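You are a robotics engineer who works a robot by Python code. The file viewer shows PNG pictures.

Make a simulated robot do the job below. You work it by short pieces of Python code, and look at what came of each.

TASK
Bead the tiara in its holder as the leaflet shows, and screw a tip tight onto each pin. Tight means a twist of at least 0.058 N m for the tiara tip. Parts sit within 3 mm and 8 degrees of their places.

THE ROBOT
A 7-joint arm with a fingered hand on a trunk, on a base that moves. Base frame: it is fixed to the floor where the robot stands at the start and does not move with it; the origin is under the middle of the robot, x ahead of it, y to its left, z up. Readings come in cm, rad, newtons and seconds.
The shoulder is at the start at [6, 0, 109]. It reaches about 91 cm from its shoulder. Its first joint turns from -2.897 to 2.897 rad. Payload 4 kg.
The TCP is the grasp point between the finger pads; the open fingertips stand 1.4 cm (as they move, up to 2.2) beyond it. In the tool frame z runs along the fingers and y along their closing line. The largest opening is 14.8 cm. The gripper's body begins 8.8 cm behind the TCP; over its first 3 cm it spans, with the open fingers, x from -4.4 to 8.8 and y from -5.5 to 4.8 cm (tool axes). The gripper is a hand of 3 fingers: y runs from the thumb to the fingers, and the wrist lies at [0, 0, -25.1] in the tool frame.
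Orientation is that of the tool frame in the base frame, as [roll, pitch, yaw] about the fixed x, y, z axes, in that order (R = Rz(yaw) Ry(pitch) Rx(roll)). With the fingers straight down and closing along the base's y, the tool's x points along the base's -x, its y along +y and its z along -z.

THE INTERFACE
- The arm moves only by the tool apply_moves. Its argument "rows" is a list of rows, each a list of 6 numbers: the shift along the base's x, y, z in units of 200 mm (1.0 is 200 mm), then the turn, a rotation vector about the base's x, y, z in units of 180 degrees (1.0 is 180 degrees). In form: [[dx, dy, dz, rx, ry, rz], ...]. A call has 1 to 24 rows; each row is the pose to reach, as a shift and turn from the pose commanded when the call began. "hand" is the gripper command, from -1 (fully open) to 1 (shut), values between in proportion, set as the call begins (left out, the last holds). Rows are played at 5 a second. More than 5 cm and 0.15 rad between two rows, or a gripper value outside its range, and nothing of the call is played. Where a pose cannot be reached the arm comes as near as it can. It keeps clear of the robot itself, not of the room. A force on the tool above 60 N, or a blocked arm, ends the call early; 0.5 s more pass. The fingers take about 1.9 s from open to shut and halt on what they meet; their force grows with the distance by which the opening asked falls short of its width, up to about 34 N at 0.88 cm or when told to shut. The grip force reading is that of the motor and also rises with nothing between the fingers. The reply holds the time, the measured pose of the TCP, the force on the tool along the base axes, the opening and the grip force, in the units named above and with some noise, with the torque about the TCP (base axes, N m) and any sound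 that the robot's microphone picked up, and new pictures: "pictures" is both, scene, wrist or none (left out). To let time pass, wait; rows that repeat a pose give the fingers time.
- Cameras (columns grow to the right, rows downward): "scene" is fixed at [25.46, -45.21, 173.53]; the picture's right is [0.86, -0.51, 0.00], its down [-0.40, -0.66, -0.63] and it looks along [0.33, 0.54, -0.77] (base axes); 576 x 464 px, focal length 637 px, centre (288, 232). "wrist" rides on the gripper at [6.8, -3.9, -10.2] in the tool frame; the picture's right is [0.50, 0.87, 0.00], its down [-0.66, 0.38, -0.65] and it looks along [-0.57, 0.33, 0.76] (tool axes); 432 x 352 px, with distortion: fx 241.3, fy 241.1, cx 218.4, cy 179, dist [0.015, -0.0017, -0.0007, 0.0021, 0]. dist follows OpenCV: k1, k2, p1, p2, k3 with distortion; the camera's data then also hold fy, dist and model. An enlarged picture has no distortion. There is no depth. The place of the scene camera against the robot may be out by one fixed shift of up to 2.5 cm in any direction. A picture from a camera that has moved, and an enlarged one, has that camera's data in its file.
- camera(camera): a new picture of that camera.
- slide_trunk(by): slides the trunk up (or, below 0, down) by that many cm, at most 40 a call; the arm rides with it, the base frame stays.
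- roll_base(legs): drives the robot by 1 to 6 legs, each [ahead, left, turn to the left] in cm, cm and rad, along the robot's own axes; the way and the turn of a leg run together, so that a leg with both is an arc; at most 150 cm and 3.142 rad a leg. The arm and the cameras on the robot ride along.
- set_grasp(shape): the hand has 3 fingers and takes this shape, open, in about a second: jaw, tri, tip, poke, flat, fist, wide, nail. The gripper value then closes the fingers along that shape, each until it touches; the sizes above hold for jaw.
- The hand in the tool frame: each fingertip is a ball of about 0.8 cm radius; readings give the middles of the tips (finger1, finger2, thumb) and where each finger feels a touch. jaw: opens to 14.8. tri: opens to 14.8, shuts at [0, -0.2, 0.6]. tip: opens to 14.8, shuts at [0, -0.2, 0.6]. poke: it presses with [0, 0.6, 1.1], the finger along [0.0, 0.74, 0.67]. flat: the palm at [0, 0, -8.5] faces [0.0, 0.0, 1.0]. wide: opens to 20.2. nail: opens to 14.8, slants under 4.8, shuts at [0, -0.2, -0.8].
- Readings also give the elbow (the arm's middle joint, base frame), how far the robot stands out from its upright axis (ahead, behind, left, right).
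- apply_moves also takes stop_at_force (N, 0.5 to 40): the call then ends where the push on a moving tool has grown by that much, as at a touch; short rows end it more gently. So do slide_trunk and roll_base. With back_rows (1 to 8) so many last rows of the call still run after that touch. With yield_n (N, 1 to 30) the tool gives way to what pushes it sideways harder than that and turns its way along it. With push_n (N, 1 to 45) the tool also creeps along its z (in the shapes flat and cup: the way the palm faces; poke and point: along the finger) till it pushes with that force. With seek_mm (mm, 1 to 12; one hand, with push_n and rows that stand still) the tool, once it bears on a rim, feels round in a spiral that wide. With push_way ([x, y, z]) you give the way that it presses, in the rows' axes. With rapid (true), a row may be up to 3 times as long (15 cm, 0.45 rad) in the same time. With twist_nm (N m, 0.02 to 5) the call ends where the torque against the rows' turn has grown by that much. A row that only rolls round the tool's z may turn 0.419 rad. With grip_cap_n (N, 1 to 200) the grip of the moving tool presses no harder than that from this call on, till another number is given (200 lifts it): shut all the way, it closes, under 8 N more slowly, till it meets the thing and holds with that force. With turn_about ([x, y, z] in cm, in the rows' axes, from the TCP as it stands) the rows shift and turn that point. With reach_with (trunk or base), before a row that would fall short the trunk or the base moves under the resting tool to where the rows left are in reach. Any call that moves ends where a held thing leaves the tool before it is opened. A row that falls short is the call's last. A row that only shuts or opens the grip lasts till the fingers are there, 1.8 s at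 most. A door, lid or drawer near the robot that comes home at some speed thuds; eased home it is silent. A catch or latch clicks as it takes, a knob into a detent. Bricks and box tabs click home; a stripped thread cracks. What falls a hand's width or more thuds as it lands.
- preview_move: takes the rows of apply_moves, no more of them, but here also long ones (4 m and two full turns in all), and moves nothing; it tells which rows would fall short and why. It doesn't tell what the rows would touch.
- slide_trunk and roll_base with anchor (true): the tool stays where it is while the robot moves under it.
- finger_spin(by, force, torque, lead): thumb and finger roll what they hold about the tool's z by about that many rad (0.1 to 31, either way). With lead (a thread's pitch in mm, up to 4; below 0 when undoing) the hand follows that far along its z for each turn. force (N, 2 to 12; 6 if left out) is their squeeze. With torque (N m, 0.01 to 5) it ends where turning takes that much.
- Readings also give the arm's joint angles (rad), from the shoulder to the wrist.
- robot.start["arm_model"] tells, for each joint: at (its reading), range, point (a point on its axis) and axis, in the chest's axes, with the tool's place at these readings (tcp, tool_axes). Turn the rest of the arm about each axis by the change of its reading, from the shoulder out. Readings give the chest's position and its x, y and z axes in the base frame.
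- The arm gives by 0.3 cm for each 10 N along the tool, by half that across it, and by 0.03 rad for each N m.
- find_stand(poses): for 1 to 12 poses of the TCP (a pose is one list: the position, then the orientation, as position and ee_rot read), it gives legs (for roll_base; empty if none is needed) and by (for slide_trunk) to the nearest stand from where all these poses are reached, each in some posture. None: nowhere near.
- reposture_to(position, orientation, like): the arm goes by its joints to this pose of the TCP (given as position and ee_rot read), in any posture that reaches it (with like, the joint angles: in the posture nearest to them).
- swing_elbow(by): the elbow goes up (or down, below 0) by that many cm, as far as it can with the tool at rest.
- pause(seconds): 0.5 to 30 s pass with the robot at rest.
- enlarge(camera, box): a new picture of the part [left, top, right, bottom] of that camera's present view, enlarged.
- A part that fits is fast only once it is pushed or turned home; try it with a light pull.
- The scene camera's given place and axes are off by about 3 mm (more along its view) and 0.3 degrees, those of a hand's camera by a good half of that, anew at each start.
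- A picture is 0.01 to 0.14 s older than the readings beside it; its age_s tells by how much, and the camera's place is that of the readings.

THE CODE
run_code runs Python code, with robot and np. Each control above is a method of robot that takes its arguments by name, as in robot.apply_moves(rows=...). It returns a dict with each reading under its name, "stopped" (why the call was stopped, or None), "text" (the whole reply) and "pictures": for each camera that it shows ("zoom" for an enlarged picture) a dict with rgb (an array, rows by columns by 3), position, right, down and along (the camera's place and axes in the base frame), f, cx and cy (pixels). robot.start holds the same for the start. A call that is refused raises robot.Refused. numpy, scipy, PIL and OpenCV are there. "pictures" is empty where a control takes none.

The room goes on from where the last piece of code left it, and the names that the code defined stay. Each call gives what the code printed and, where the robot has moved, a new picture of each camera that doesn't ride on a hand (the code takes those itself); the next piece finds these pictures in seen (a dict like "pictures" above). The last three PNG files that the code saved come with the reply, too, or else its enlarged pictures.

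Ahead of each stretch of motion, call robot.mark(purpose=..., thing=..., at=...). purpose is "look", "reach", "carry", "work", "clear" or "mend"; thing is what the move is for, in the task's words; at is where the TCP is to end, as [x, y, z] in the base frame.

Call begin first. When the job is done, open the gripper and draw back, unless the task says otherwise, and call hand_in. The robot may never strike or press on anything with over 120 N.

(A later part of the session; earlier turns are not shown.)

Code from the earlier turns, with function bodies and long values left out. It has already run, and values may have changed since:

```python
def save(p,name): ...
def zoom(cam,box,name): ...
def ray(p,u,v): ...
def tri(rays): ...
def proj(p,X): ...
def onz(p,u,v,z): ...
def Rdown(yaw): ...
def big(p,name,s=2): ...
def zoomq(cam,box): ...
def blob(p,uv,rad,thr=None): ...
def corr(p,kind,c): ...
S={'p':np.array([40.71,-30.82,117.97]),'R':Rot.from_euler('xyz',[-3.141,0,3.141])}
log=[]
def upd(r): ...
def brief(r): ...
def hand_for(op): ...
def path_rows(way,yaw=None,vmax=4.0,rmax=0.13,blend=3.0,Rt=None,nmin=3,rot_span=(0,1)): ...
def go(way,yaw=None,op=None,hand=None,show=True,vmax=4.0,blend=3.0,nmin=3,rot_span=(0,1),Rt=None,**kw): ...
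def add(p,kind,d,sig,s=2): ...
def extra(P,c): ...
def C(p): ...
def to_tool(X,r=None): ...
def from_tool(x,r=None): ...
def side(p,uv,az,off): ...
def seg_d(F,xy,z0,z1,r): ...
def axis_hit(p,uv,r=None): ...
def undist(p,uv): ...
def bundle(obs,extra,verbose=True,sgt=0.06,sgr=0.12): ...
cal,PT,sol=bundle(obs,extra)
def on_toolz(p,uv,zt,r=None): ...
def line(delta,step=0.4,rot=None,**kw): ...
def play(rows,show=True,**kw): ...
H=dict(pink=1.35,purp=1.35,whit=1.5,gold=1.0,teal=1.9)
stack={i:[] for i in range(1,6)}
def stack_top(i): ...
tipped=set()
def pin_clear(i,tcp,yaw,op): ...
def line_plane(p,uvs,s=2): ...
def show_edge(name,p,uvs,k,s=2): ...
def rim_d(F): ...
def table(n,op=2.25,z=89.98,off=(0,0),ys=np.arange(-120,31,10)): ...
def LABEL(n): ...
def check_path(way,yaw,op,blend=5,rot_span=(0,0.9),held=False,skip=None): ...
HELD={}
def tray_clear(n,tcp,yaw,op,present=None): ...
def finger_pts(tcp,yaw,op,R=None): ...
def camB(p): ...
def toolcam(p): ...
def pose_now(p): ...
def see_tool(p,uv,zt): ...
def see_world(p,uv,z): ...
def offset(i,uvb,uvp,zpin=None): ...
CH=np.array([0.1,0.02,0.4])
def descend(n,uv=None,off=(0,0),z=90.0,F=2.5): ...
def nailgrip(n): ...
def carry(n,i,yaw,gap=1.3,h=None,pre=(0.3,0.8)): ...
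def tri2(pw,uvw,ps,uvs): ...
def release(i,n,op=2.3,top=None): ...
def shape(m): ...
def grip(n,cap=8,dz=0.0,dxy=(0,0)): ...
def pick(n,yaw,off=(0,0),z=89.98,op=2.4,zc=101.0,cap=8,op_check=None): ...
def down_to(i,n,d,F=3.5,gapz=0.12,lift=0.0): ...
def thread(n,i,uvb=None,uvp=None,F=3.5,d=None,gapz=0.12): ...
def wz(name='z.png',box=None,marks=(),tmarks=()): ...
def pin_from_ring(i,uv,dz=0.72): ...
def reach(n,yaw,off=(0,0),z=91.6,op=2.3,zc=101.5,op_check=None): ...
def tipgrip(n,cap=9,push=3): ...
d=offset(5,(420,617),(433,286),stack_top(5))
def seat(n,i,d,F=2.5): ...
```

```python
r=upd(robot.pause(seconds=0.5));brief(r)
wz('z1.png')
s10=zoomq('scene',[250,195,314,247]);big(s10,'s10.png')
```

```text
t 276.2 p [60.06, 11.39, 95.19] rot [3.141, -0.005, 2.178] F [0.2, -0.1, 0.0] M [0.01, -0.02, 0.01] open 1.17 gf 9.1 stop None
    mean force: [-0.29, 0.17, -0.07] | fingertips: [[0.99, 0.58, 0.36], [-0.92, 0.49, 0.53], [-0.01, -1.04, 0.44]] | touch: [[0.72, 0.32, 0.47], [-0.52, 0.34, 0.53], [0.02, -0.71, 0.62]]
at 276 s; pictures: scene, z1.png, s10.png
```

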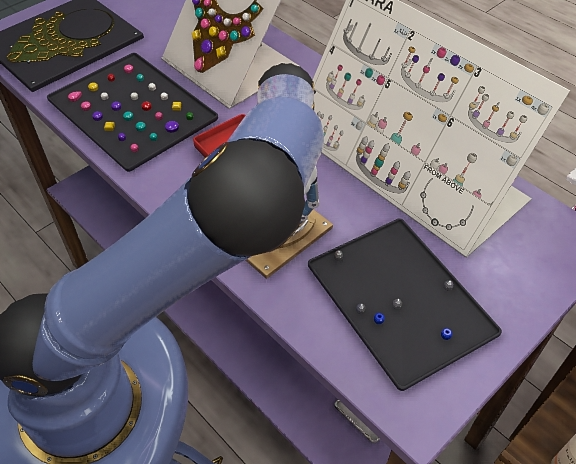

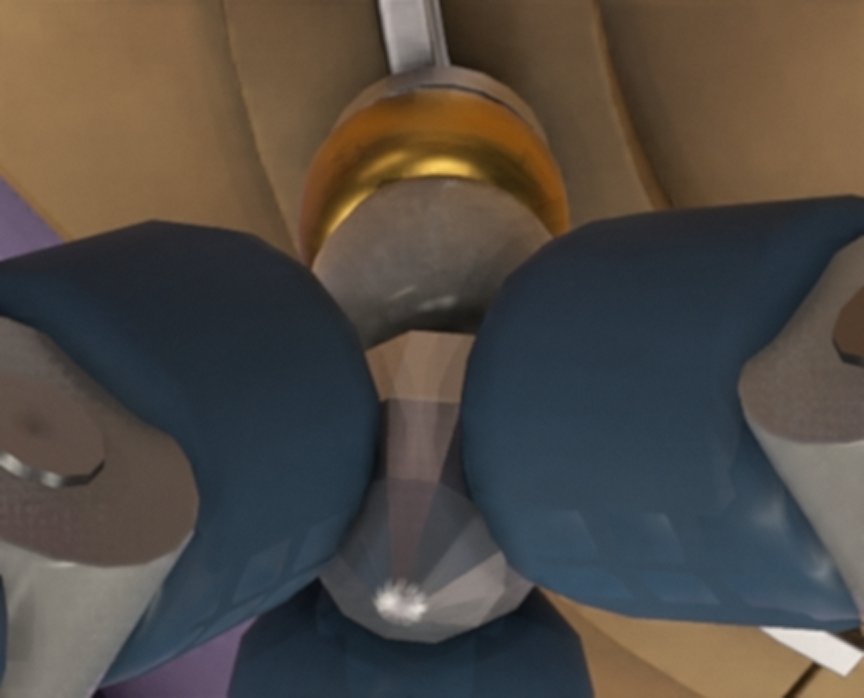

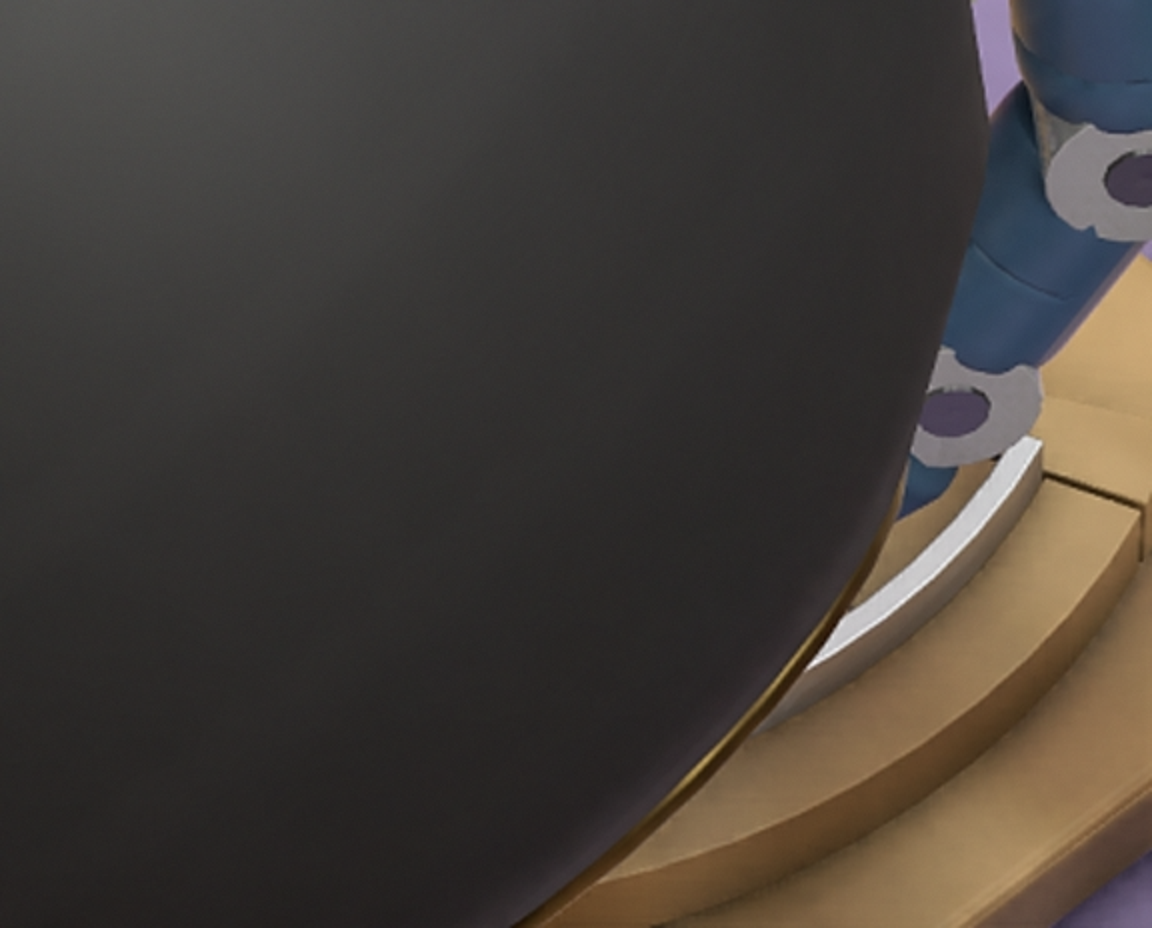

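```python
tc=toolcam(S['z']); P,R=pose_now(S['z']); print(P)
er=np.array([0.866,-0.5,0])
c0=onz(tc,432/2,286/2,96.54-93.24)
for h in (0.8,0.9,1.0,1.1,1.2): print(h,(proj(tc,c0+0.72*er+[0,0,h])*2).round(0))
from scipy.optimize import brentq
hh=brentq(lambda h:proj(tc,c0+0.72*er+[0,0,h])[1]*2-98,0,2)
c1=onz(tc,437/2,177/2,P[2]-93.24+hh)-0.72*er; print('pin axis in tool',c1.round(2),'before',c0.round(2))
print('apex',see_tool(S['z'],(400,601),-0.22).round(2))
e0=onz(tc,420/2,332/2,1.58);e1=onz(tc,432/2,331/2,1.58);print('base centre before',(e0-0.68*er).round(2),'now',(e1-0.68*er).round(2))
```

```text
[60.08202818 11.2799307  95.1677807 ]
0.8 [432. 118.]
0.9 [432. 111.]
1.0 [432. 104.]
1.1 [432.  97.]
1.2 [432.  90.]
pin axis in tool [0.28 0.05 3.01] before [0.13 0.11 3.3 ]
apex [ 0.23 -0.16 -0.22]
base centre before [0.11 0.04 1.58] now [0.15 0.09 1.58]
at 276 s; pictures: none, as the robot has not moved
```

```python
dw=R.apply([0.11,0.06,0]);print(dw)
robot.mark(purpose='work',thing='tiara tip',at=[60.1,11.5,94.9])
r=play([[dw[0]/20,dw[1]/20,0,0,0,0]]*3,push_n=2)
wz('z1.png');print(pose_now(S['z'])[0])
```

```text
[-0.01352773  0.12456588  0.00058599]
t 277.2 p [60.1, 11.52, 94.97] rot [3.14, -0.004, 2.177] F [0.7, 0.4, 3.1] M [0.01, -0.03, -0.02] open 1.12 gf 9.0 stop None
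    mean force: [1.24, -0.17, 1.37] | fingertips: [[0.98, 0.52, 0.38], [-0.64, 0.38, 0.3], [-0.02, -0.9, 0.39]] | touch: [[0.65, 0.36, 1.0], [-0.46, 0.21, 0.95], [-0.01, -0.57, 0.48]] | joints allow a turn about the tool's z of: [2.967, -3.665]
[60.12450166 11.46470909 95.0396837 ]
at 277 s; pictures: scene, z1.png
```

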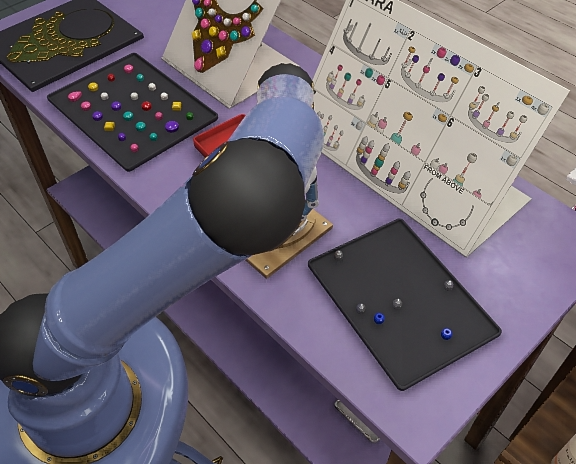

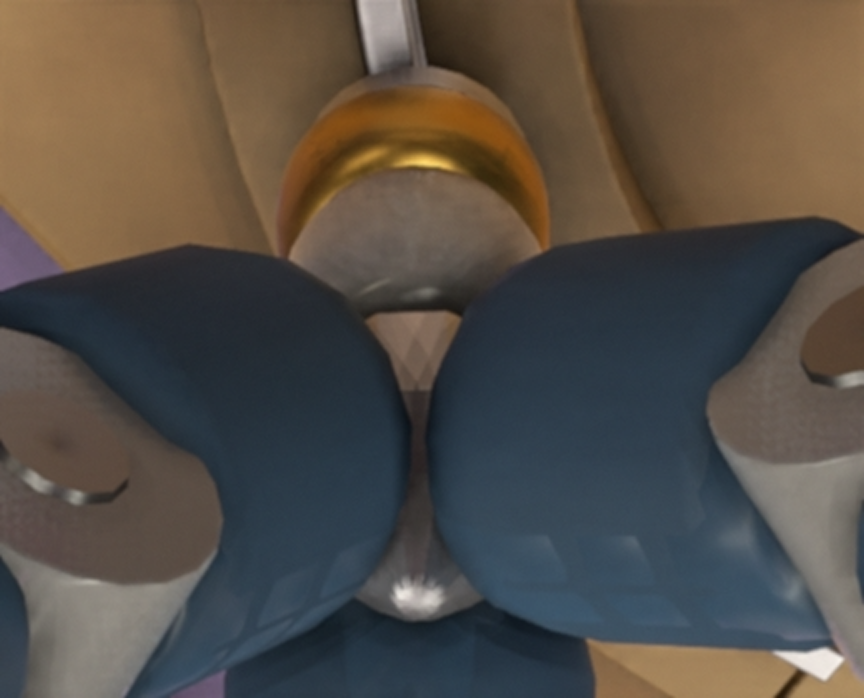

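```python
p_=zoomq('wrist',[195,125,243,165]);big(p_,'a.png')
p_=zoomq('wrist',[195,135,243,175]);big(p_,'b.png')
print(S['r']['text'])
```

```text
time: 277.2
position: [60.1, 11.52, 94.97]
ee_rot: [3.14, -0.004, 2.177]
force: [0.7, 0.4, 3.1]
mean force: [1.24, -0.17, 1.37]
moment: [0.01, -0.03, -0.02]
opening: 1.12
grasp_force: 9.0
shape: tip
fingertips: [[0.98, 0.52, 0.38], [-0.64, 0.38, 0.3], [-0.02, -0.9, 0.39]]
touch: [[0.65, 0.36, 1.0], [-0.46, 0.21, 0.95], [-0.01, -0.57, 0.48]]
joint angles: [-2.073, -0.754, -1.841, 1.99, -0.834, 1.086, 0.408]
elbow: [42.32, -12.45, 132.77]
joints allow a turn about the tool's z of: [2.967, -3.665]
trunk travel left (down, up): [-52.6, 6.4]
robot x, y, heading: [15.96, -2.67, 0.402]
stands out: [51.8, 33.0, 31.7, 29.9]
chest position: [15.83, -3.01, 109.08]
chest axes: [[0.9205, 0.3908, 0.0001], [-0.3908, 0.9205, 0.0], [-0.0001, -0.0001, 1.0]]
at 277 s; pictures: a.png, b.png
```

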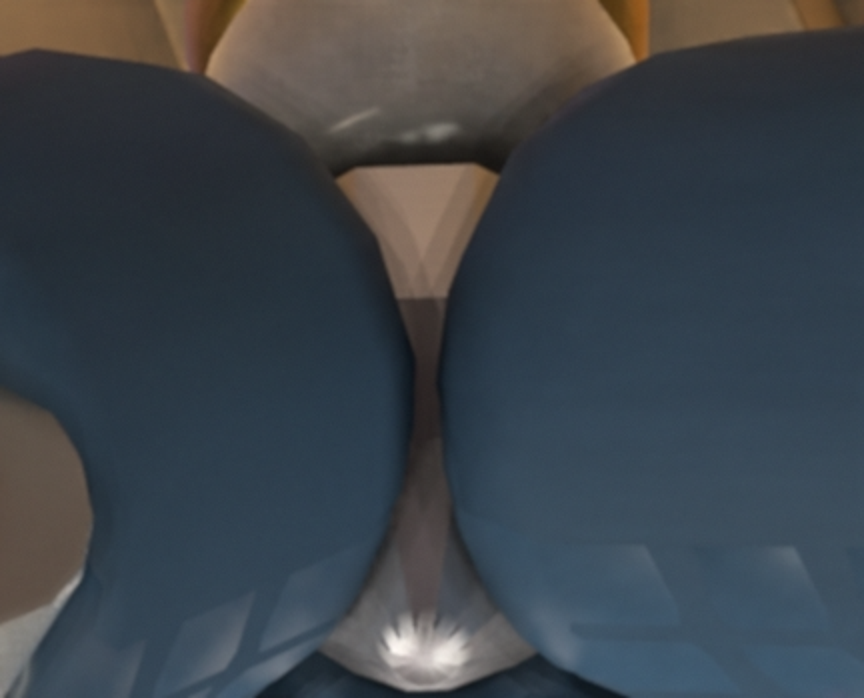

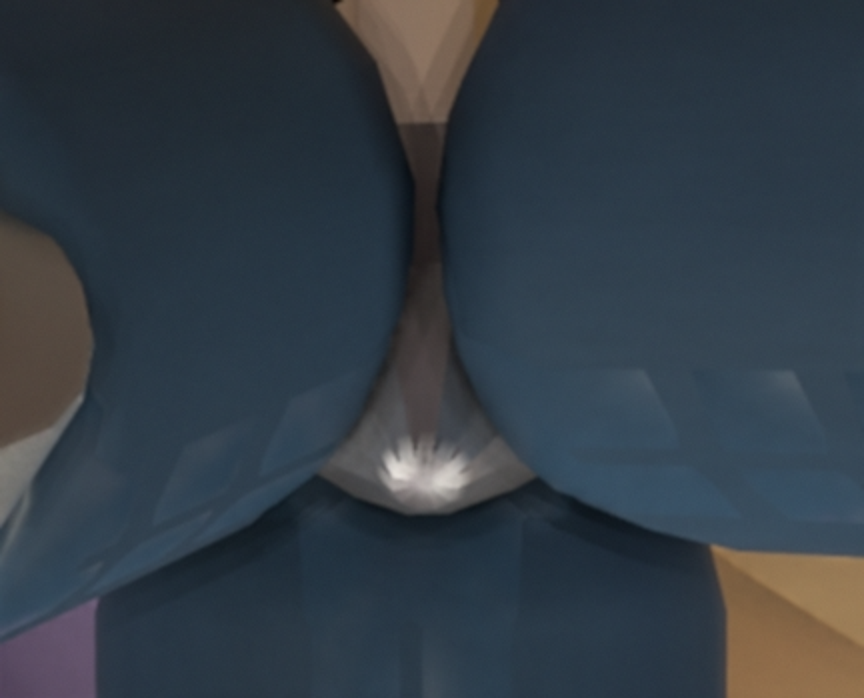

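```python
def tip_height(i,uv_bead_top,uv_apex,hh_=None,rb=0.72):
    tc=toolcam(S['z']); P,R=pose_now(S['z'])
    c1=onz(tc,uv_bead_top[0]/2,uv_bead_top[1]/2,P[2]-stack_top(i)+(hh_ or hh))-rb*er
    o,d=ray(tc,uv_apex[0]/2,uv_apex[1]/2); t=((c1-o)@er)/(d@er); A=o+t*d
    print('pin axis in tool',c1.round(2),'apex in tool',A.round(2),'apex above bead top',round(P[2]-A[2]-stack_top(i),2))
    return c1,A
tip_height(5,(415,169),(417,596))
# tip height from the picture on the tray (apex and foot edge), same method
for zt_ in (-0.22,):
    A=see_tool(S['z'],(416,617),zt_); 
    for rr in (0.66,0.68,0.7):
        o,d=ray(tc,420/2,332/2); t=((A+rr*er-o)@er)/(d@er); print(rr,'foot z',(o+t*d)[2].round(2),'height',((o+t*d)[2]-zt_).round(2))
```

```text
pin axis in tool [ 0.32 -0.12  2.88] apex in tool [ 0.33 -0.11 -0.25] apex above bead top 2.06
0.66 foot z 1.44 height 1.66
0.68 foot z 1.41 height 1.63
0.7 foot z 1.37 height 1.59
at 277 s; pictures: none, as the robot has not moved
```

```python
P,R=pose_now(S['z']); dw=R.apply([0.19,-0.13,0])
r=play([[0]*6,[dw[0]/20,dw[1]/20,-0.12/20,0,0,0],[dw[0]/20,dw[1]/20,-0.12/20,0,0,0]],hand=hand_for(1.85))
wz('z1.png');print(pose_now(S['z'])[0])
```

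```text
t 278.9 p [59.88, 11.58, 94.8] rot [3.141, -0.004, 2.177] F [1.4, -0.3, -0.1] M [0.04, 0.0, 0.0] open 1.76 gf 0.0 stop None
    fingertips: [[1.38, 0.85, 0.55], [-1.51, 0.78, 0.57], [0.03, -1.72, 0.6]] | joints allow a turn about the tool's z of: [2.967, -3.665]
[59.90317225 11.56973476 94.83198728]
at 279 s; pictures: scene, z1.png
```

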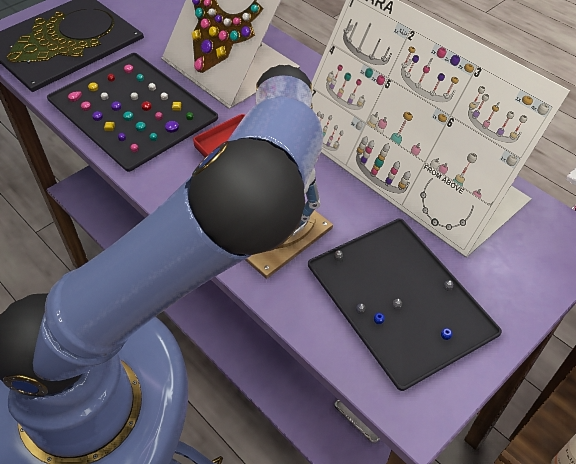

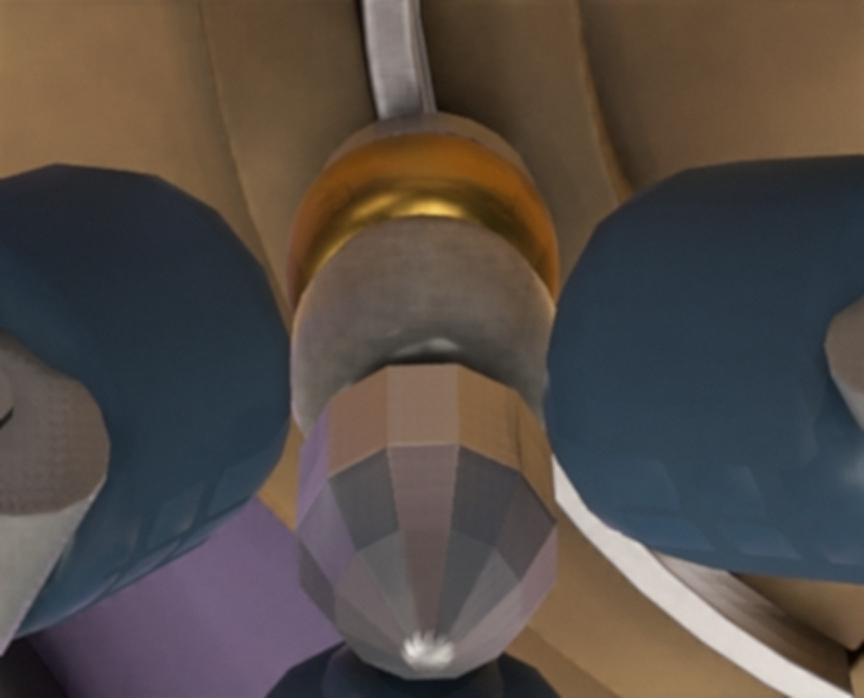

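```python
tip_height(5,(424,216),(428,652))
robot.mark(purpose='work',thing='tiara tip',at=[59.9,11.57,94.5])
r=upd(robot.finger_spin(by=6.3,force=5,torque=0.075,lead=0.7));print(r['text'])
wz('z1.png');print(pose_now(S['z'])[0])
```

```text
pin axis in tool [0.18 0.02 2.67] apex in tool [ 0.19  0.03 -0.47] apex above bead top 2.06
time: 306.4
position: [60.14, 11.52, 94.72]
ee_rot: [-3.137, 0.0, 2.152]
force: [0.3, -0.2, 1.0]
mean force: [-0.08, -0.13, 0.34]
moment: [-0.02, -0.02, 0.01]
opening: 1.91
grasp_force: 0.1
shape: tip
fingertips: [[1.47, 0.78, 0.65], [-1.52, 0.9, 0.6], [0.03, -1.72, 0.6]]
joint angles: [-2.068, -0.799, -1.806, 1.99, -0.885, 1.122, 0.476]
elbow: [42.87, -12.84, 132.0]
trunk travel left (down, up): [-52.6, 6.4]
robot x, y, heading: [15.95, -2.67, 0.402]
stands out: [51.9, 33.0, 31.7, 29.9]
chest position: [15.84, -2.99, 109.1]
chest axes: [[0.9205, 0.3908, -0.0001], [-0.3908, 0.9205, 0.0], [0.0001, 0.0, 1.0]]
fingers rolled: 6.301
strokes: 4
[60.00965474 11.47190441 94.75252119]
at 306 s; pictures: scene, z1.png
```

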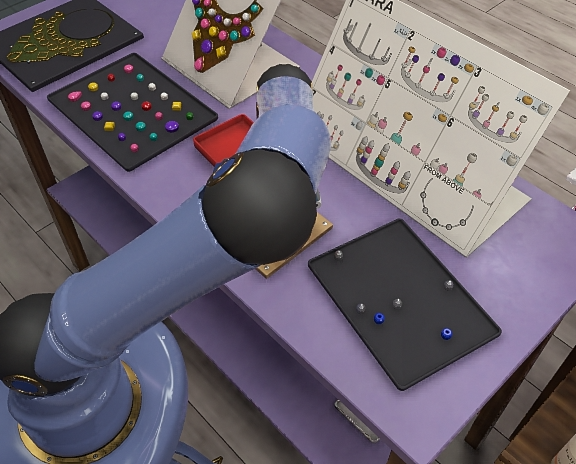

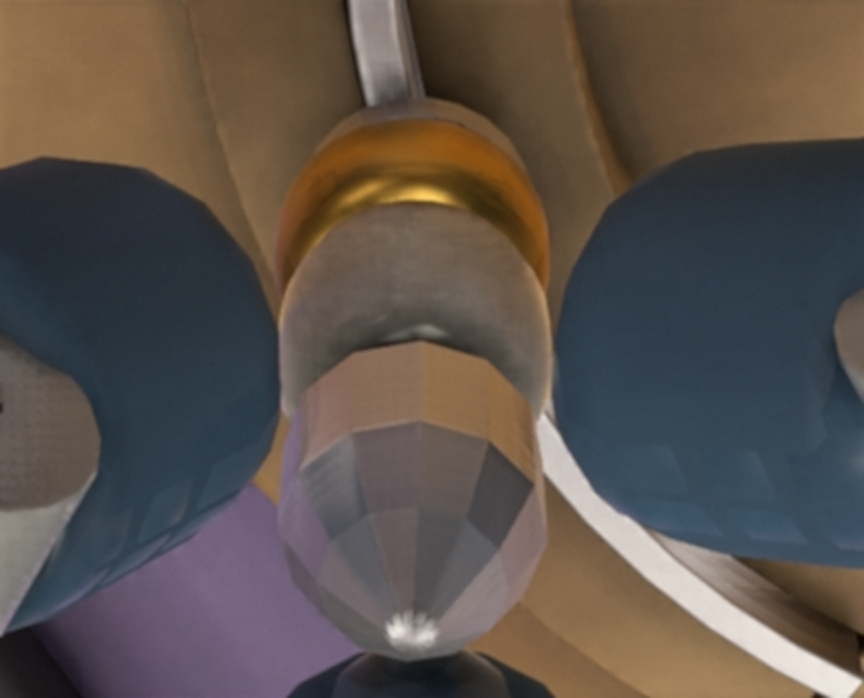

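```python
tip_height(5,(415,202),(412,630))
import time;t0=time.time()
r=upd(robot.finger_spin(by=31,force=5,torque=0.075,lead=0.7)); brief(r); print(time.time()-t0)
wz('z1.png');print(pose_now(S['z'])[0])
```

```text
pin axis in tool [ 0.27 -0.09  2.59] apex in tool [ 0.26 -0.1  -0.46] apex above bead top 1.97
t 375.6 p [60.11, 11.43, 94.51] rot [-3.138, 0.006, -0.486] F [-0.8, -0.9, 0.0] M [-0.01, 0.02, -0.01] open 1.71 gf 0.1 stop None
    mean force: [0.07, -0.26, -0.07] | fingertips: [[1.49, 0.89, 0.58], [-1.49, 0.85, 0.62], [0.03, -1.72, 0.6]] | fingers rolled: 21.468 | strokes: 8
232.24491262435913
[60.01619397 11.53654715 94.60829813]
at 376 s; pictures: scene, z1.png
```

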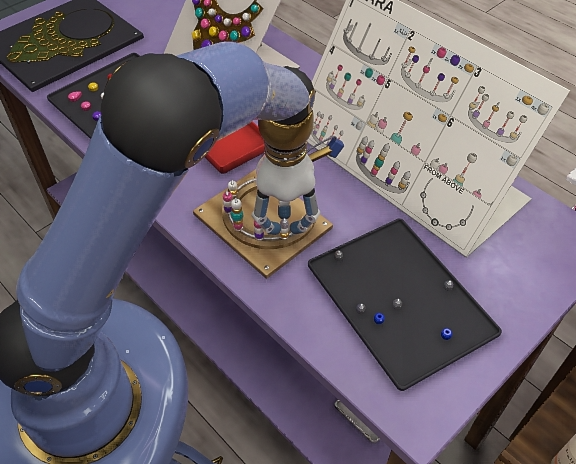

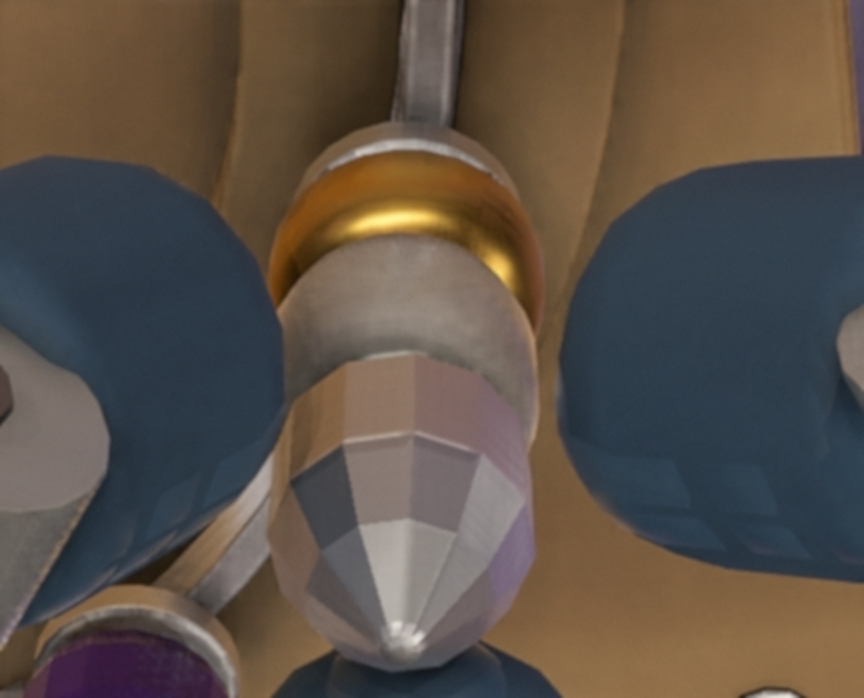

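```python
print(S['r']['text']);print([k for k in S['r']])
tip_height(5,(408,234),(402,642))
print('yaw',np.degrees((S['R']*Rdown(0).inv()).as_rotvec()[2]))
r_=robot.camera(camera='wrist');big(r_['pictures']['wrist'],'a.png')
s11=zoomq('scene',[215,175,311,252]);big(s11,'b.png')
```

```text
time: 375.6
position: [60.11, 11.43, 94.51]
ee_rot: [-3.138, 0.006, -0.486]
force: [-0.8, -0.9, 0.0]
mean force: [0.07, -0.26, -0.07]
moment: [-0.01, 0.02, -0.01]
opening: 1.71
grasp_force: 0.1
shape: tip
fingertips: [[1.49, 0.89, 0.58], [-1.49, 0.85, 0.62], [0.03, -1.72, 0.6]]
joint angles: [-2.344, -0.476, -2.292, 1.993, -0.459, 0.874, 2.758]
elbow: [38.7, -4.94, 137.81]
trunk travel left (down, up): [-52.6, 6.4]
robot x, y, heading: [15.95, -2.67, 0.402]
stands out: [56.7, 33.0, 31.7, 29.9]
chest position: [15.84, -2.99, 109.1]
chest axes: [[0.9205, 0.3908, -0.0001], [-0.3908, 0.9205, 0.0], [0.0, 0.0001, 1.0]]
fingers rolled: 21.468
strokes: 8
['stopped', 'text', 'time', 'position', 'ee_rot', 'force', 'mean force', 'moment', 'opening', 'grasp_force', 'shape', 'fingertips', 'joint angles', 'elbow', 'trunk travel left (down, up)', 'robot x, y, heading', 'stands out', 'chest position', 'chest axes', 'fingers rolled', 'strokes', 'pictures']
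pin axis in tool [ 0.14 -0.06  2.45] apex in tool [ 0.13 -0.08 -0.4 ] apex above bead top 1.76
yaw 152.1528199524166
at 376 s; pictures: a.png, b.png
```

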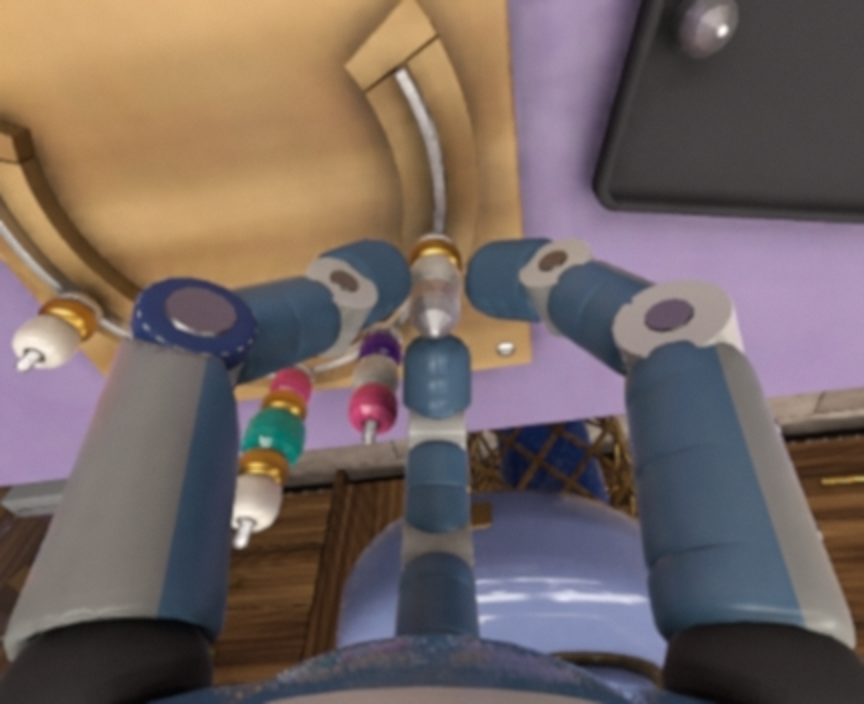

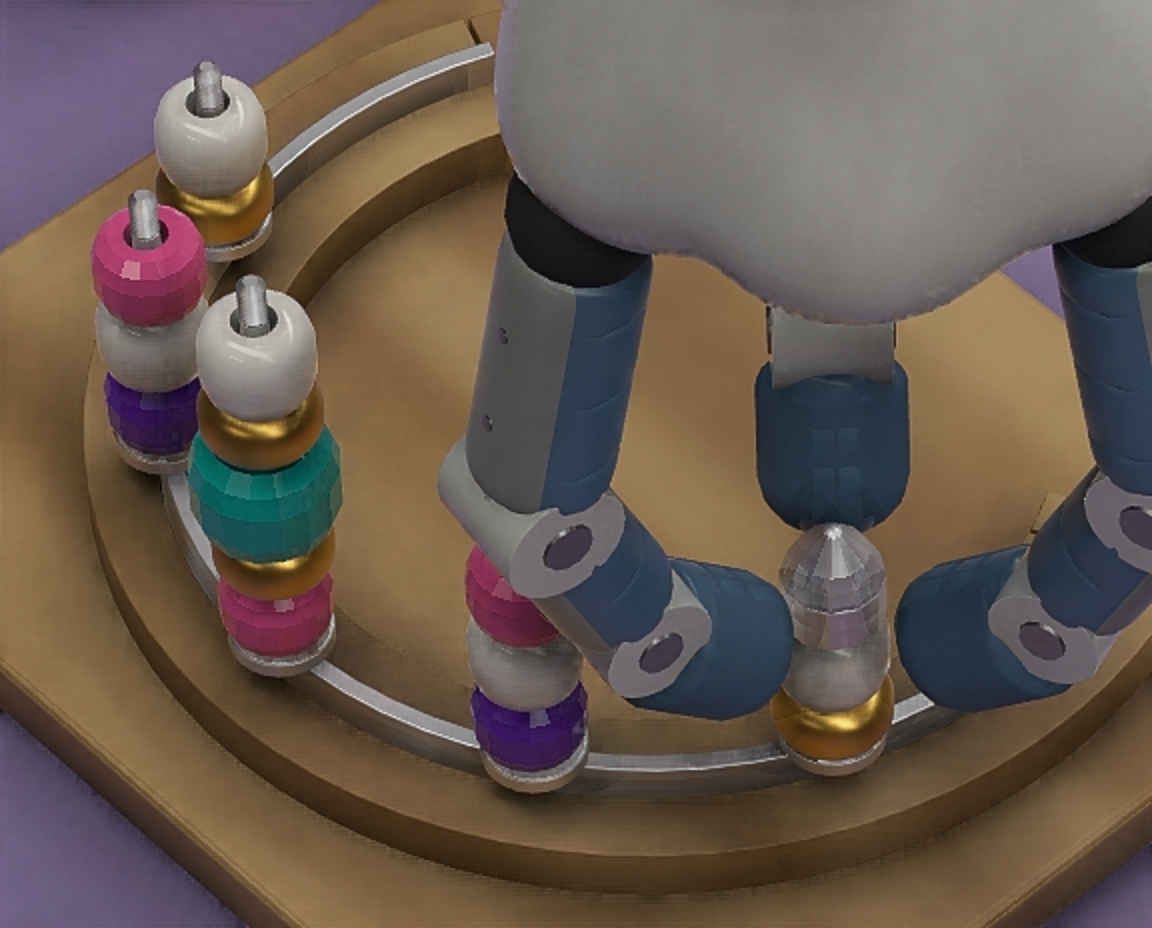

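```python
def stack_clear(i,tcp,yaw,op):
    F=finger_pts(np.array(tcp),yaw,op);c=9
    for j in range(1,6):
        if j==i: continue
        T=PT[f'T{j}'];zt=stack_top(j)
        c=min(c,seg_d(F,T[:2],90,T[2]-0.15,0.18),seg_d(F,T[:2],90,zt-0.65,0.78))
        if 'teal' in stack[j]: c=min(c,seg_d(F,T[:2],90,PT['B3'][2]+3.3,1.05))
        if j in tipped: c=min(c,seg_d(F,T[:2],90,zt+0.85,0.72))
    return c
ys=np.arange(-120,0,10)
print('   ',ys)
for i,z in ((5,94.55),(5,94.8),(5,95.1),(5,95.5),(4,96.3),(4,96.8),(2,96.3),(1,94.55)):
    for op in (1.0,1.9):
        print(i,z,op,np.array([stack_clear(i,[*PT[f'T{i}'][:2],z],y,op) for y in ys]).round(1))
```

```text
[-120 -110 -100  -90  -80  -70  -60  -50  -40  -30  -20  -10]
5 94.55 1.0 [-0.   0.   0.3  0.6  1.   1.3  1.7  1.6  1.3  0.9  0.5  0.2]
5 94.55 1.9 [-0.4 -0.3  0.   0.4  0.8  1.3  1.7  1.6  1.2  0.7  0.3 -0. ]
5 94.8 1.0 [0.1 0.2 0.4 0.7 1.1 1.4 1.8 1.7 1.3 1.  0.7 0.3]
5 94.8 1.9 [-0.2 -0.2  0.2  0.5  0.9  1.3  1.7  1.7  1.2  0.8  0.4  0.1]
5 95.1 1.0 [0.3 0.3 0.6 0.9 1.2 1.5 1.8 1.8 1.4 1.1 0.8 0.5]
5 95.1 1.9 [-0.  -0.   0.3  0.7  1.   1.4  1.8  1.7  1.3  1.   0.6  0.2]
5 95.5 1.0 [0.6 0.6 0.8 1.1 1.4 1.7 1.9 1.9 1.6 1.3 1.  0.7]
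5 95.5 1.9 [0.2 0.3 0.5 0.9 1.2 1.5 1.9 1.8 1.5 1.1 0.8 0.5]
4 96.3 1.0 [ 0.5  0.9  1.4  1.8  1.4  0.9  0.5  0.1 -0.2 -0.4 -0.2  0.1]
4 96.3 1.9 [ 0.4  0.9  1.4  1.8  1.4  0.9  0.3 -0.2 -0.5 -0.7 -0.5 -0.1]
4 96.8 1.0 [ 0.7  1.1  1.5  1.8  1.5  1.1  0.7  0.3  0.  -0.1  0.   0.3]
4 96.8 1.9 [ 0.5  1.   1.4  1.9  1.4  1.   0.5  0.1 -0.2 -0.4 -0.2  0.1]
2 96.3 1.0 [-0.3 -0.1  0.3  0.7  1.1  1.6  1.6  1.2  0.7  0.3 -0.1 -0.3]
2 96.3 1.9 [-0.7 -0.4  0.1  0.6  1.1  1.6  1.7  1.2  0.7  0.1 -0.3 -0.6]
1 94.55 1.0 [ 1.1  1.4  1.8  1.6  1.2  0.8  0.5  0.1 -0.   0.1  0.4  0.7]
1 94.55 1.9 [ 1.   1.4  1.8  1.5  1.1  0.6  0.2 -0.1 -0.4 -0.2  0.1  0.5]
at 376 s; pictures: none, as the robot has not moved
```

```python
def yaw_now(): return np.degrees((S['R']*Rdown(0).inv()).as_rotvec()[2])
P,R=pose_now(S['z'])
ax5=R.apply([0.135,-0.07,0])+P; print('pin axis',ax5.round(2))
c=Rdown(np.radians(-14)).apply(CH); d=np.r_[ax5[:2]-c[:2]-P[:2],0]
ang=np.radians(194)
rows=[[0,0,0.5/20,0,0,0],[0,0,1.0/20,0,0,0.04/np.pi]]
for t in np.linspace(0,1,13)[1:]:
    s=0.5*t+0.5*(0.5-0.5*np.cos(np.pi*t)); z=1.1 if t<0.8 else 1.1-0.6*(t-0.8)/0.2
    rows.append([d[0]*s/20,d[1]*s/20,z/20,0,0,ang*s/np.pi])
rows.append([d[0]/20,d[1]/20,0.0,0,0,ang/np.pi])
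robot.mark(purpose='work',thing='tiara tip',at=[ax5[0],ax5[1],94.55])
r=play(rows,rapid=True,hand=hand_for(2.05),grip_cap_n=200);print(yaw_now(),r['joint angles'])
wz('z1.png')
```

```text
pin axis [60.17 11.54 94.61]
t 378.9 p [60.42, 11.55, 94.5] rot [3.141, 0.007, 2.902] F [0.5, 0.0, 0.7] M [0.01, 0.01, -0.02] open 1.86 gf 0.1 stop None
    fingertips: [[1.63, 0.88, 0.58], [-1.64, 0.92, 0.54], [-0.04, -1.81, 0.66]] | joints allow a turn about the tool's z of: [3.665, -2.967]
-13.72747244045654 [-2.028, -1.0, -1.649, 1.991, -1.072, 1.285, -0.15]
at 379 s; pictures: scene, z1.png
```

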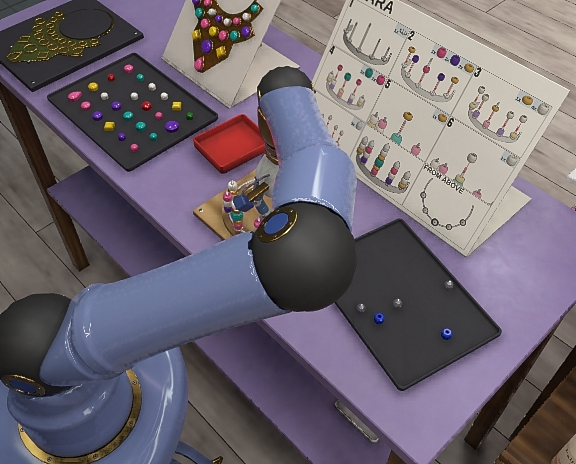

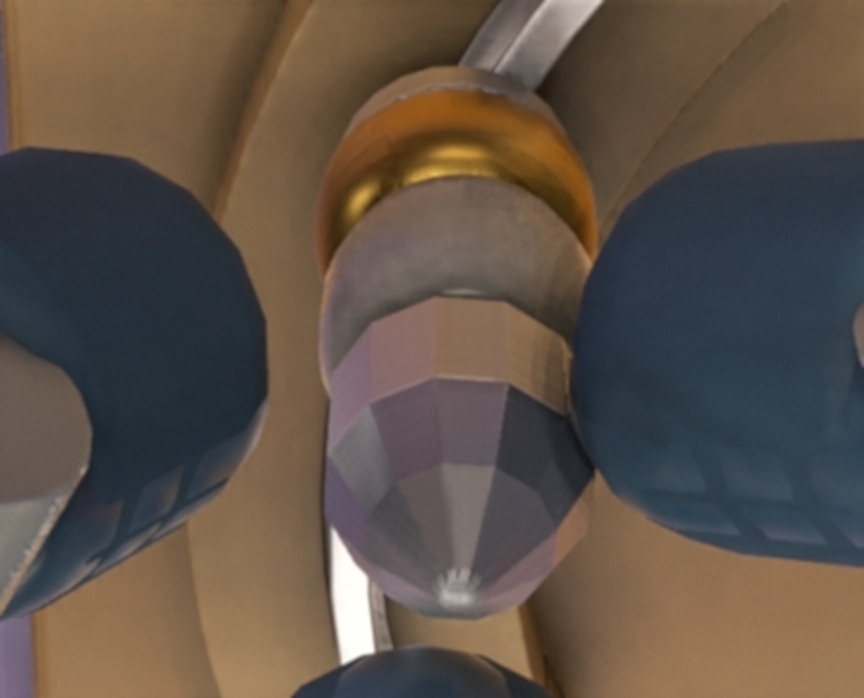

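```python
c1,A=tip_height(5,(459,177),(459,592))
P,R=pose_now(S['z']); dw=R.apply(np.r_[((c1+A)/2-CH)[:2],0]);print(dw.round(2),P)
r=play([[dw[0]/20,dw[1]/20,0.05/20,0,0,0]]*2)
wz('z.png')
r=play([[0]*6]*2,hand=1.0,grip_cap_n=6)
wz('z1.png')
```

```text
pin axis in tool [ 0.63 -0.01  2.38] apex in tool [ 0.61 -0.04 -0.5 ] apex above bead top 1.8
[-0.51  0.08 -0.  ] [60.43915301 11.49219786 94.53435631]
t 379.6 p [59.81, 11.5, 94.7] rot [3.141, 0.009, 2.9] F [-0.3, 0.2, 0.0] M [0.02, -0.01, -0.01] open 1.87 gf 0.1 stop None
    fingertips: [[1.51, 0.89, 0.55], [-1.64, 0.92, 0.54], [-0.04, -1.81, 0.66]] | touch: [[3.56, 1.47, -0.25], -, -] | joints allow a turn about the tool's z of: [3.665, -2.967]
t 380.8 p [59.82, 11.47, 94.66] rot [-3.139, 0.009, 2.9] F [1.5, -0.8, -0.5] M [0.01, 0.0, 0.01] open 0.9 gf 4.7 stop None
    mean force: [0.37, -0.41, 0.56] | fingertips: [[1.19, 0.54, 0.62], [-1.11, 0.64, 0.57], [0.01, -1.19, 0.6]] | touch: [[0.6, 0.38, 0.59], [-0.75, 0.5, 0.63], [0.02, -0.65, 0.63]] | joints allow a turn about the tool's z of: [3.665, -2.967]
at 381 s; pictures: scene, z.png, z1.png
```

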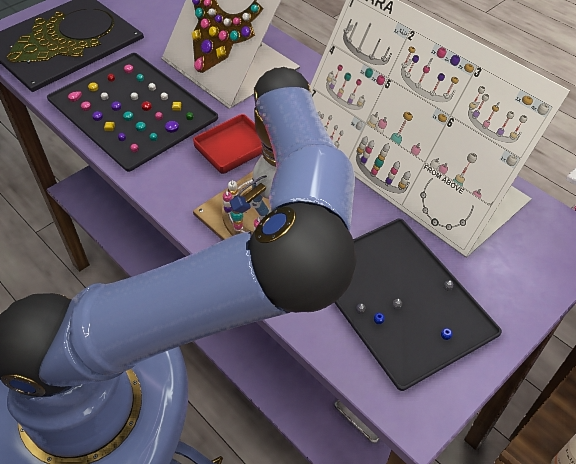

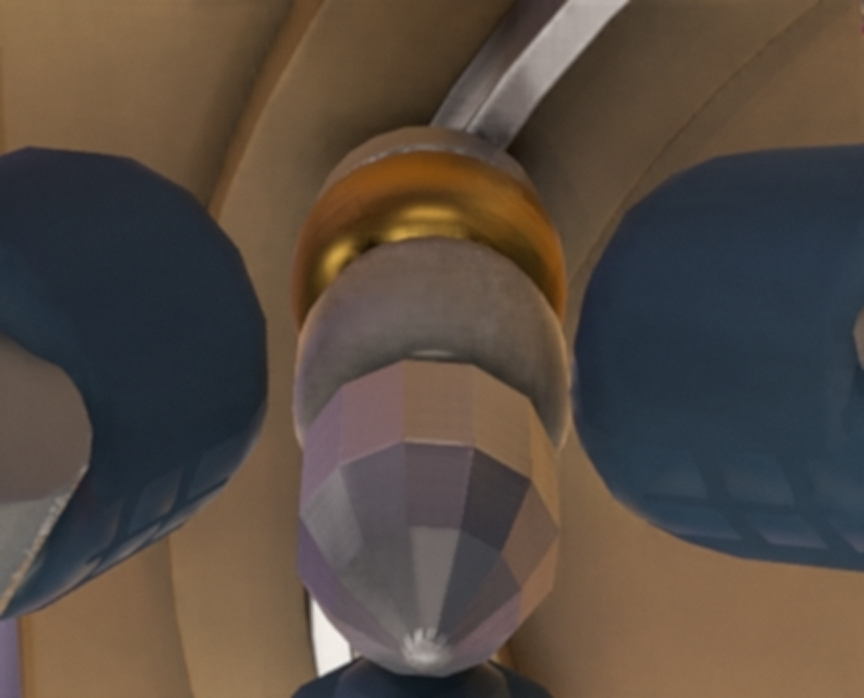

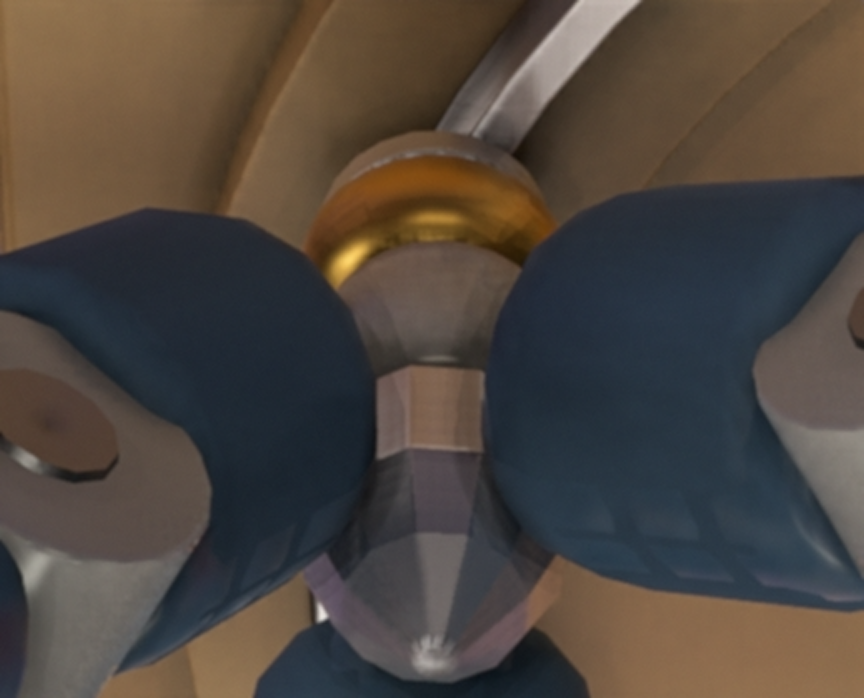

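```python
def turn_rows(deg,step=0.35,dz=0.0,dxy=(0,0),hold=0):
    a=np.radians(deg);n=max(1,int(np.ceil(abs(a)/step)))
    return [[dxy[0]*k/n/20,dxy[1]*k/n/20,dz*k/n/20,0,0,a*k/n/np.pi] for k in list(range(1,n+1))+[n]*hold]
r=play(turn_rows(-92-yaw_now(),0.14),twist_nm=0.07);print(yaw_now(),r['joint angles'])
wz('z1.png')
```

```text
t 383.2 p [59.71, 11.5, 94.59] rot [3.14, 0.007, 1.536] F [-0.2, -0.1, -0.2] M [0.03, 0.02, 0.03] open 0.89 gf 3.9 stop None
    fingertips: [[1.18, 0.6, 0.42], [-1.11, 0.64, 0.57], [0.08, -0.98, 0.55]] | touch: [[0.73, 0.47, 0.56], [-0.75, 0.51, 0.63], [-0.02, -0.44, 0.69]] | joints allow a turn about the tool's z of: [2.269, -4.363]
-91.99293083070565 [-2.079, -0.763, -1.836, 2.004, -0.859, 1.089, 1.08]
at 383 s; pictures: scene, z1.png
```

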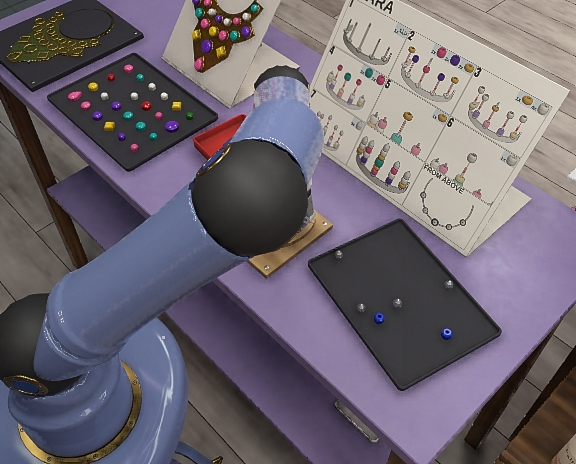

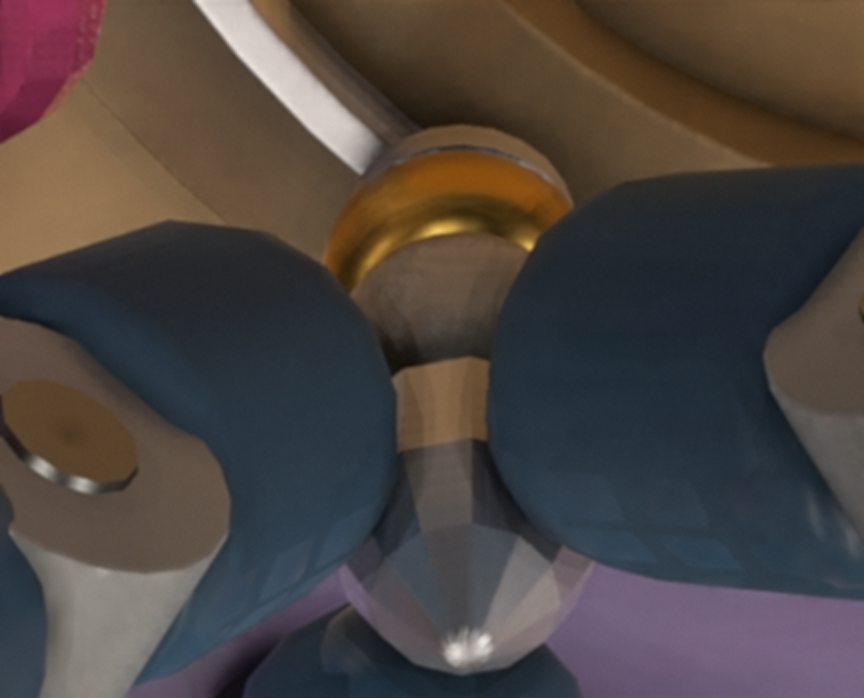

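```python
def circ(r):
    t=r.get('touch')
    if isinstance(t,str) or t is None or any(not isinstance(x,(list,tuple)) for x in t): return None
    T=np.array(t,float)
    if (np.hypot(T[:,0],T[:,1])>1.4).any(): return None
    A=2*(T[1:,:2]-T[0,:2]);b=(T[1:,:2]**2).sum(1)-(T[0,:2]**2).sum()
    return np.linalg.solve(A,b)
print(repr(S['r'].get('touch')),circ(S['r']))
def short(r,tag=''):
    print(tag,'t',r['time'],'p',r['position'],'yaw',round(yaw_now()),'F',r['force'],'Mz',r['moment'][2],'op',r['opening'],'gf',r['grasp_force'],'touch',r.get('touch'),'|',(r['stopped'] or '')[:70])
def stroke(y0,y1,cap=8,tw=0.07,step=0.25,corr_=(0,0),dz=0.0,op=1.8):
    back=[[0]*6]+turn_rows((y0-yaw_now()+180)%360-180 if abs(y0-y1)<170 else (y0-yaw_now())%360,0.4,dxy=corr_,dz=dz)
    kw=dict(rapid=True) if (abs(dz)+abs(corr_[0])+abs(corr_[1]))>0 else {}
    r=play(back,show=False,hand=hand_for(op),grip_cap_n=200,**kw)
    if r['stopped'] or r.get('touch'): short(r,'  back')
    if r['stopped']: return r
    r=play([[0]*6]+turn_rows(y1-y0,step),show=False,hand=1.0,grip_cap_n=cap,twist_nm=tw)
    short(r); return r
P,R=pose_now(S['z']); cw=R.apply([0.05,0.12,0])[:2]
for k in range(3):
    r=stroke(-21,-93,corr_=cw if k==0 else (0,0))
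    print('   centre',None if circ(r) is None else circ(r).round(2))
    if r['stopped']: break
wz('z1.png')
```

```text
[[0.73, 0.47, 0.56], [-0.75, 0.51, 0.63], [-0.02, -0.44, 0.69]] [-0.01460488  0.31961941]
 t 387.3 p [59.88, 11.55, 94.75] yaw -93 F [-1.1, 0.8, -0.3] Mz 0.07 op 1.01 gf 6.0 touch [[0.49, 0.4, 0.58], [-0.77, 0.3, 0.66], [-0.04, -0.57, 0.57]] | 
   centre [-0.12  0.1 ]
 t 392.0 p [59.92, 11.64, 94.85] yaw -93 F [-0.2, 0.8, 1.2] Mz 0.09 op 0.97 gf 8.3 touch [[0.54, 0.31, 0.6], [-0.8, 0.22, 0.6], [0.03, -0.65, 0.63]] | stopped in row 7: the torque grew by the amount asked; the commanded p
   centre [-0.12  0.04]
at 392 s; pictures: scene, z1.png
```

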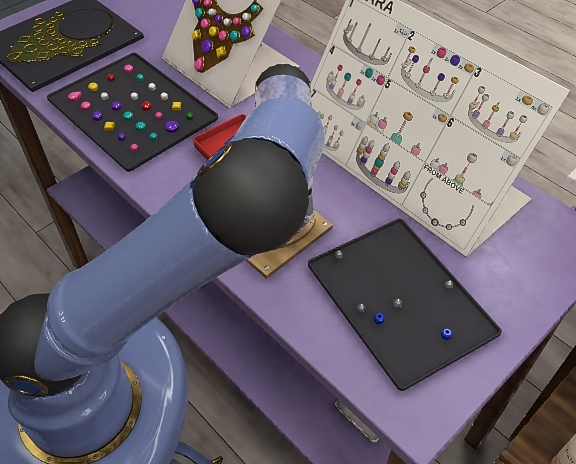

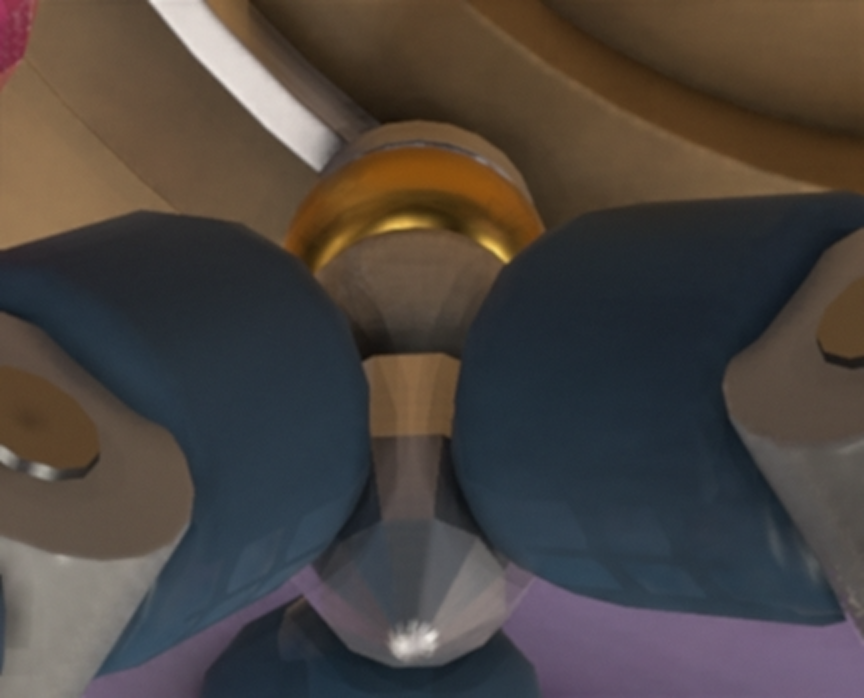

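```python
print(S['r']['stopped'])
tip_height(5,(420,230),(415,640))
for k in range(4):
    r=upd(robot.pause(seconds=0.5));print(r['moment'],r['mean force'],r['grasp_force'])
print(np.std([l['moment'][2] for l in log if l['time']<270]),np.mean([l['moment'][2] for l in log if l['time']<270]))
```

```text
stopped in row 7: the torque grew by the amount asked; the commanded pose is now the measured one
pin axis in tool [0.09 0.05 2.69] apex in tool [ 0.07  0.03 -0.24] apex above bead top 1.85
[0.0, 0.01, 0.08] [-0.1, 0.01, 1.1] 7.7
[0.01, -0.03, 0.05] [-0.43, -0.39, 1.32] 8.2
[0.0, 0.01, 0.04] [-0.71, -0.75, 1.09] 8.2
[-0.03, 0.02, 0.07] [-1.01, -0.77, 1.46] 6.7
0.02073888880620955 0.0005185185185185192
at 394 s; pictures: scene
```

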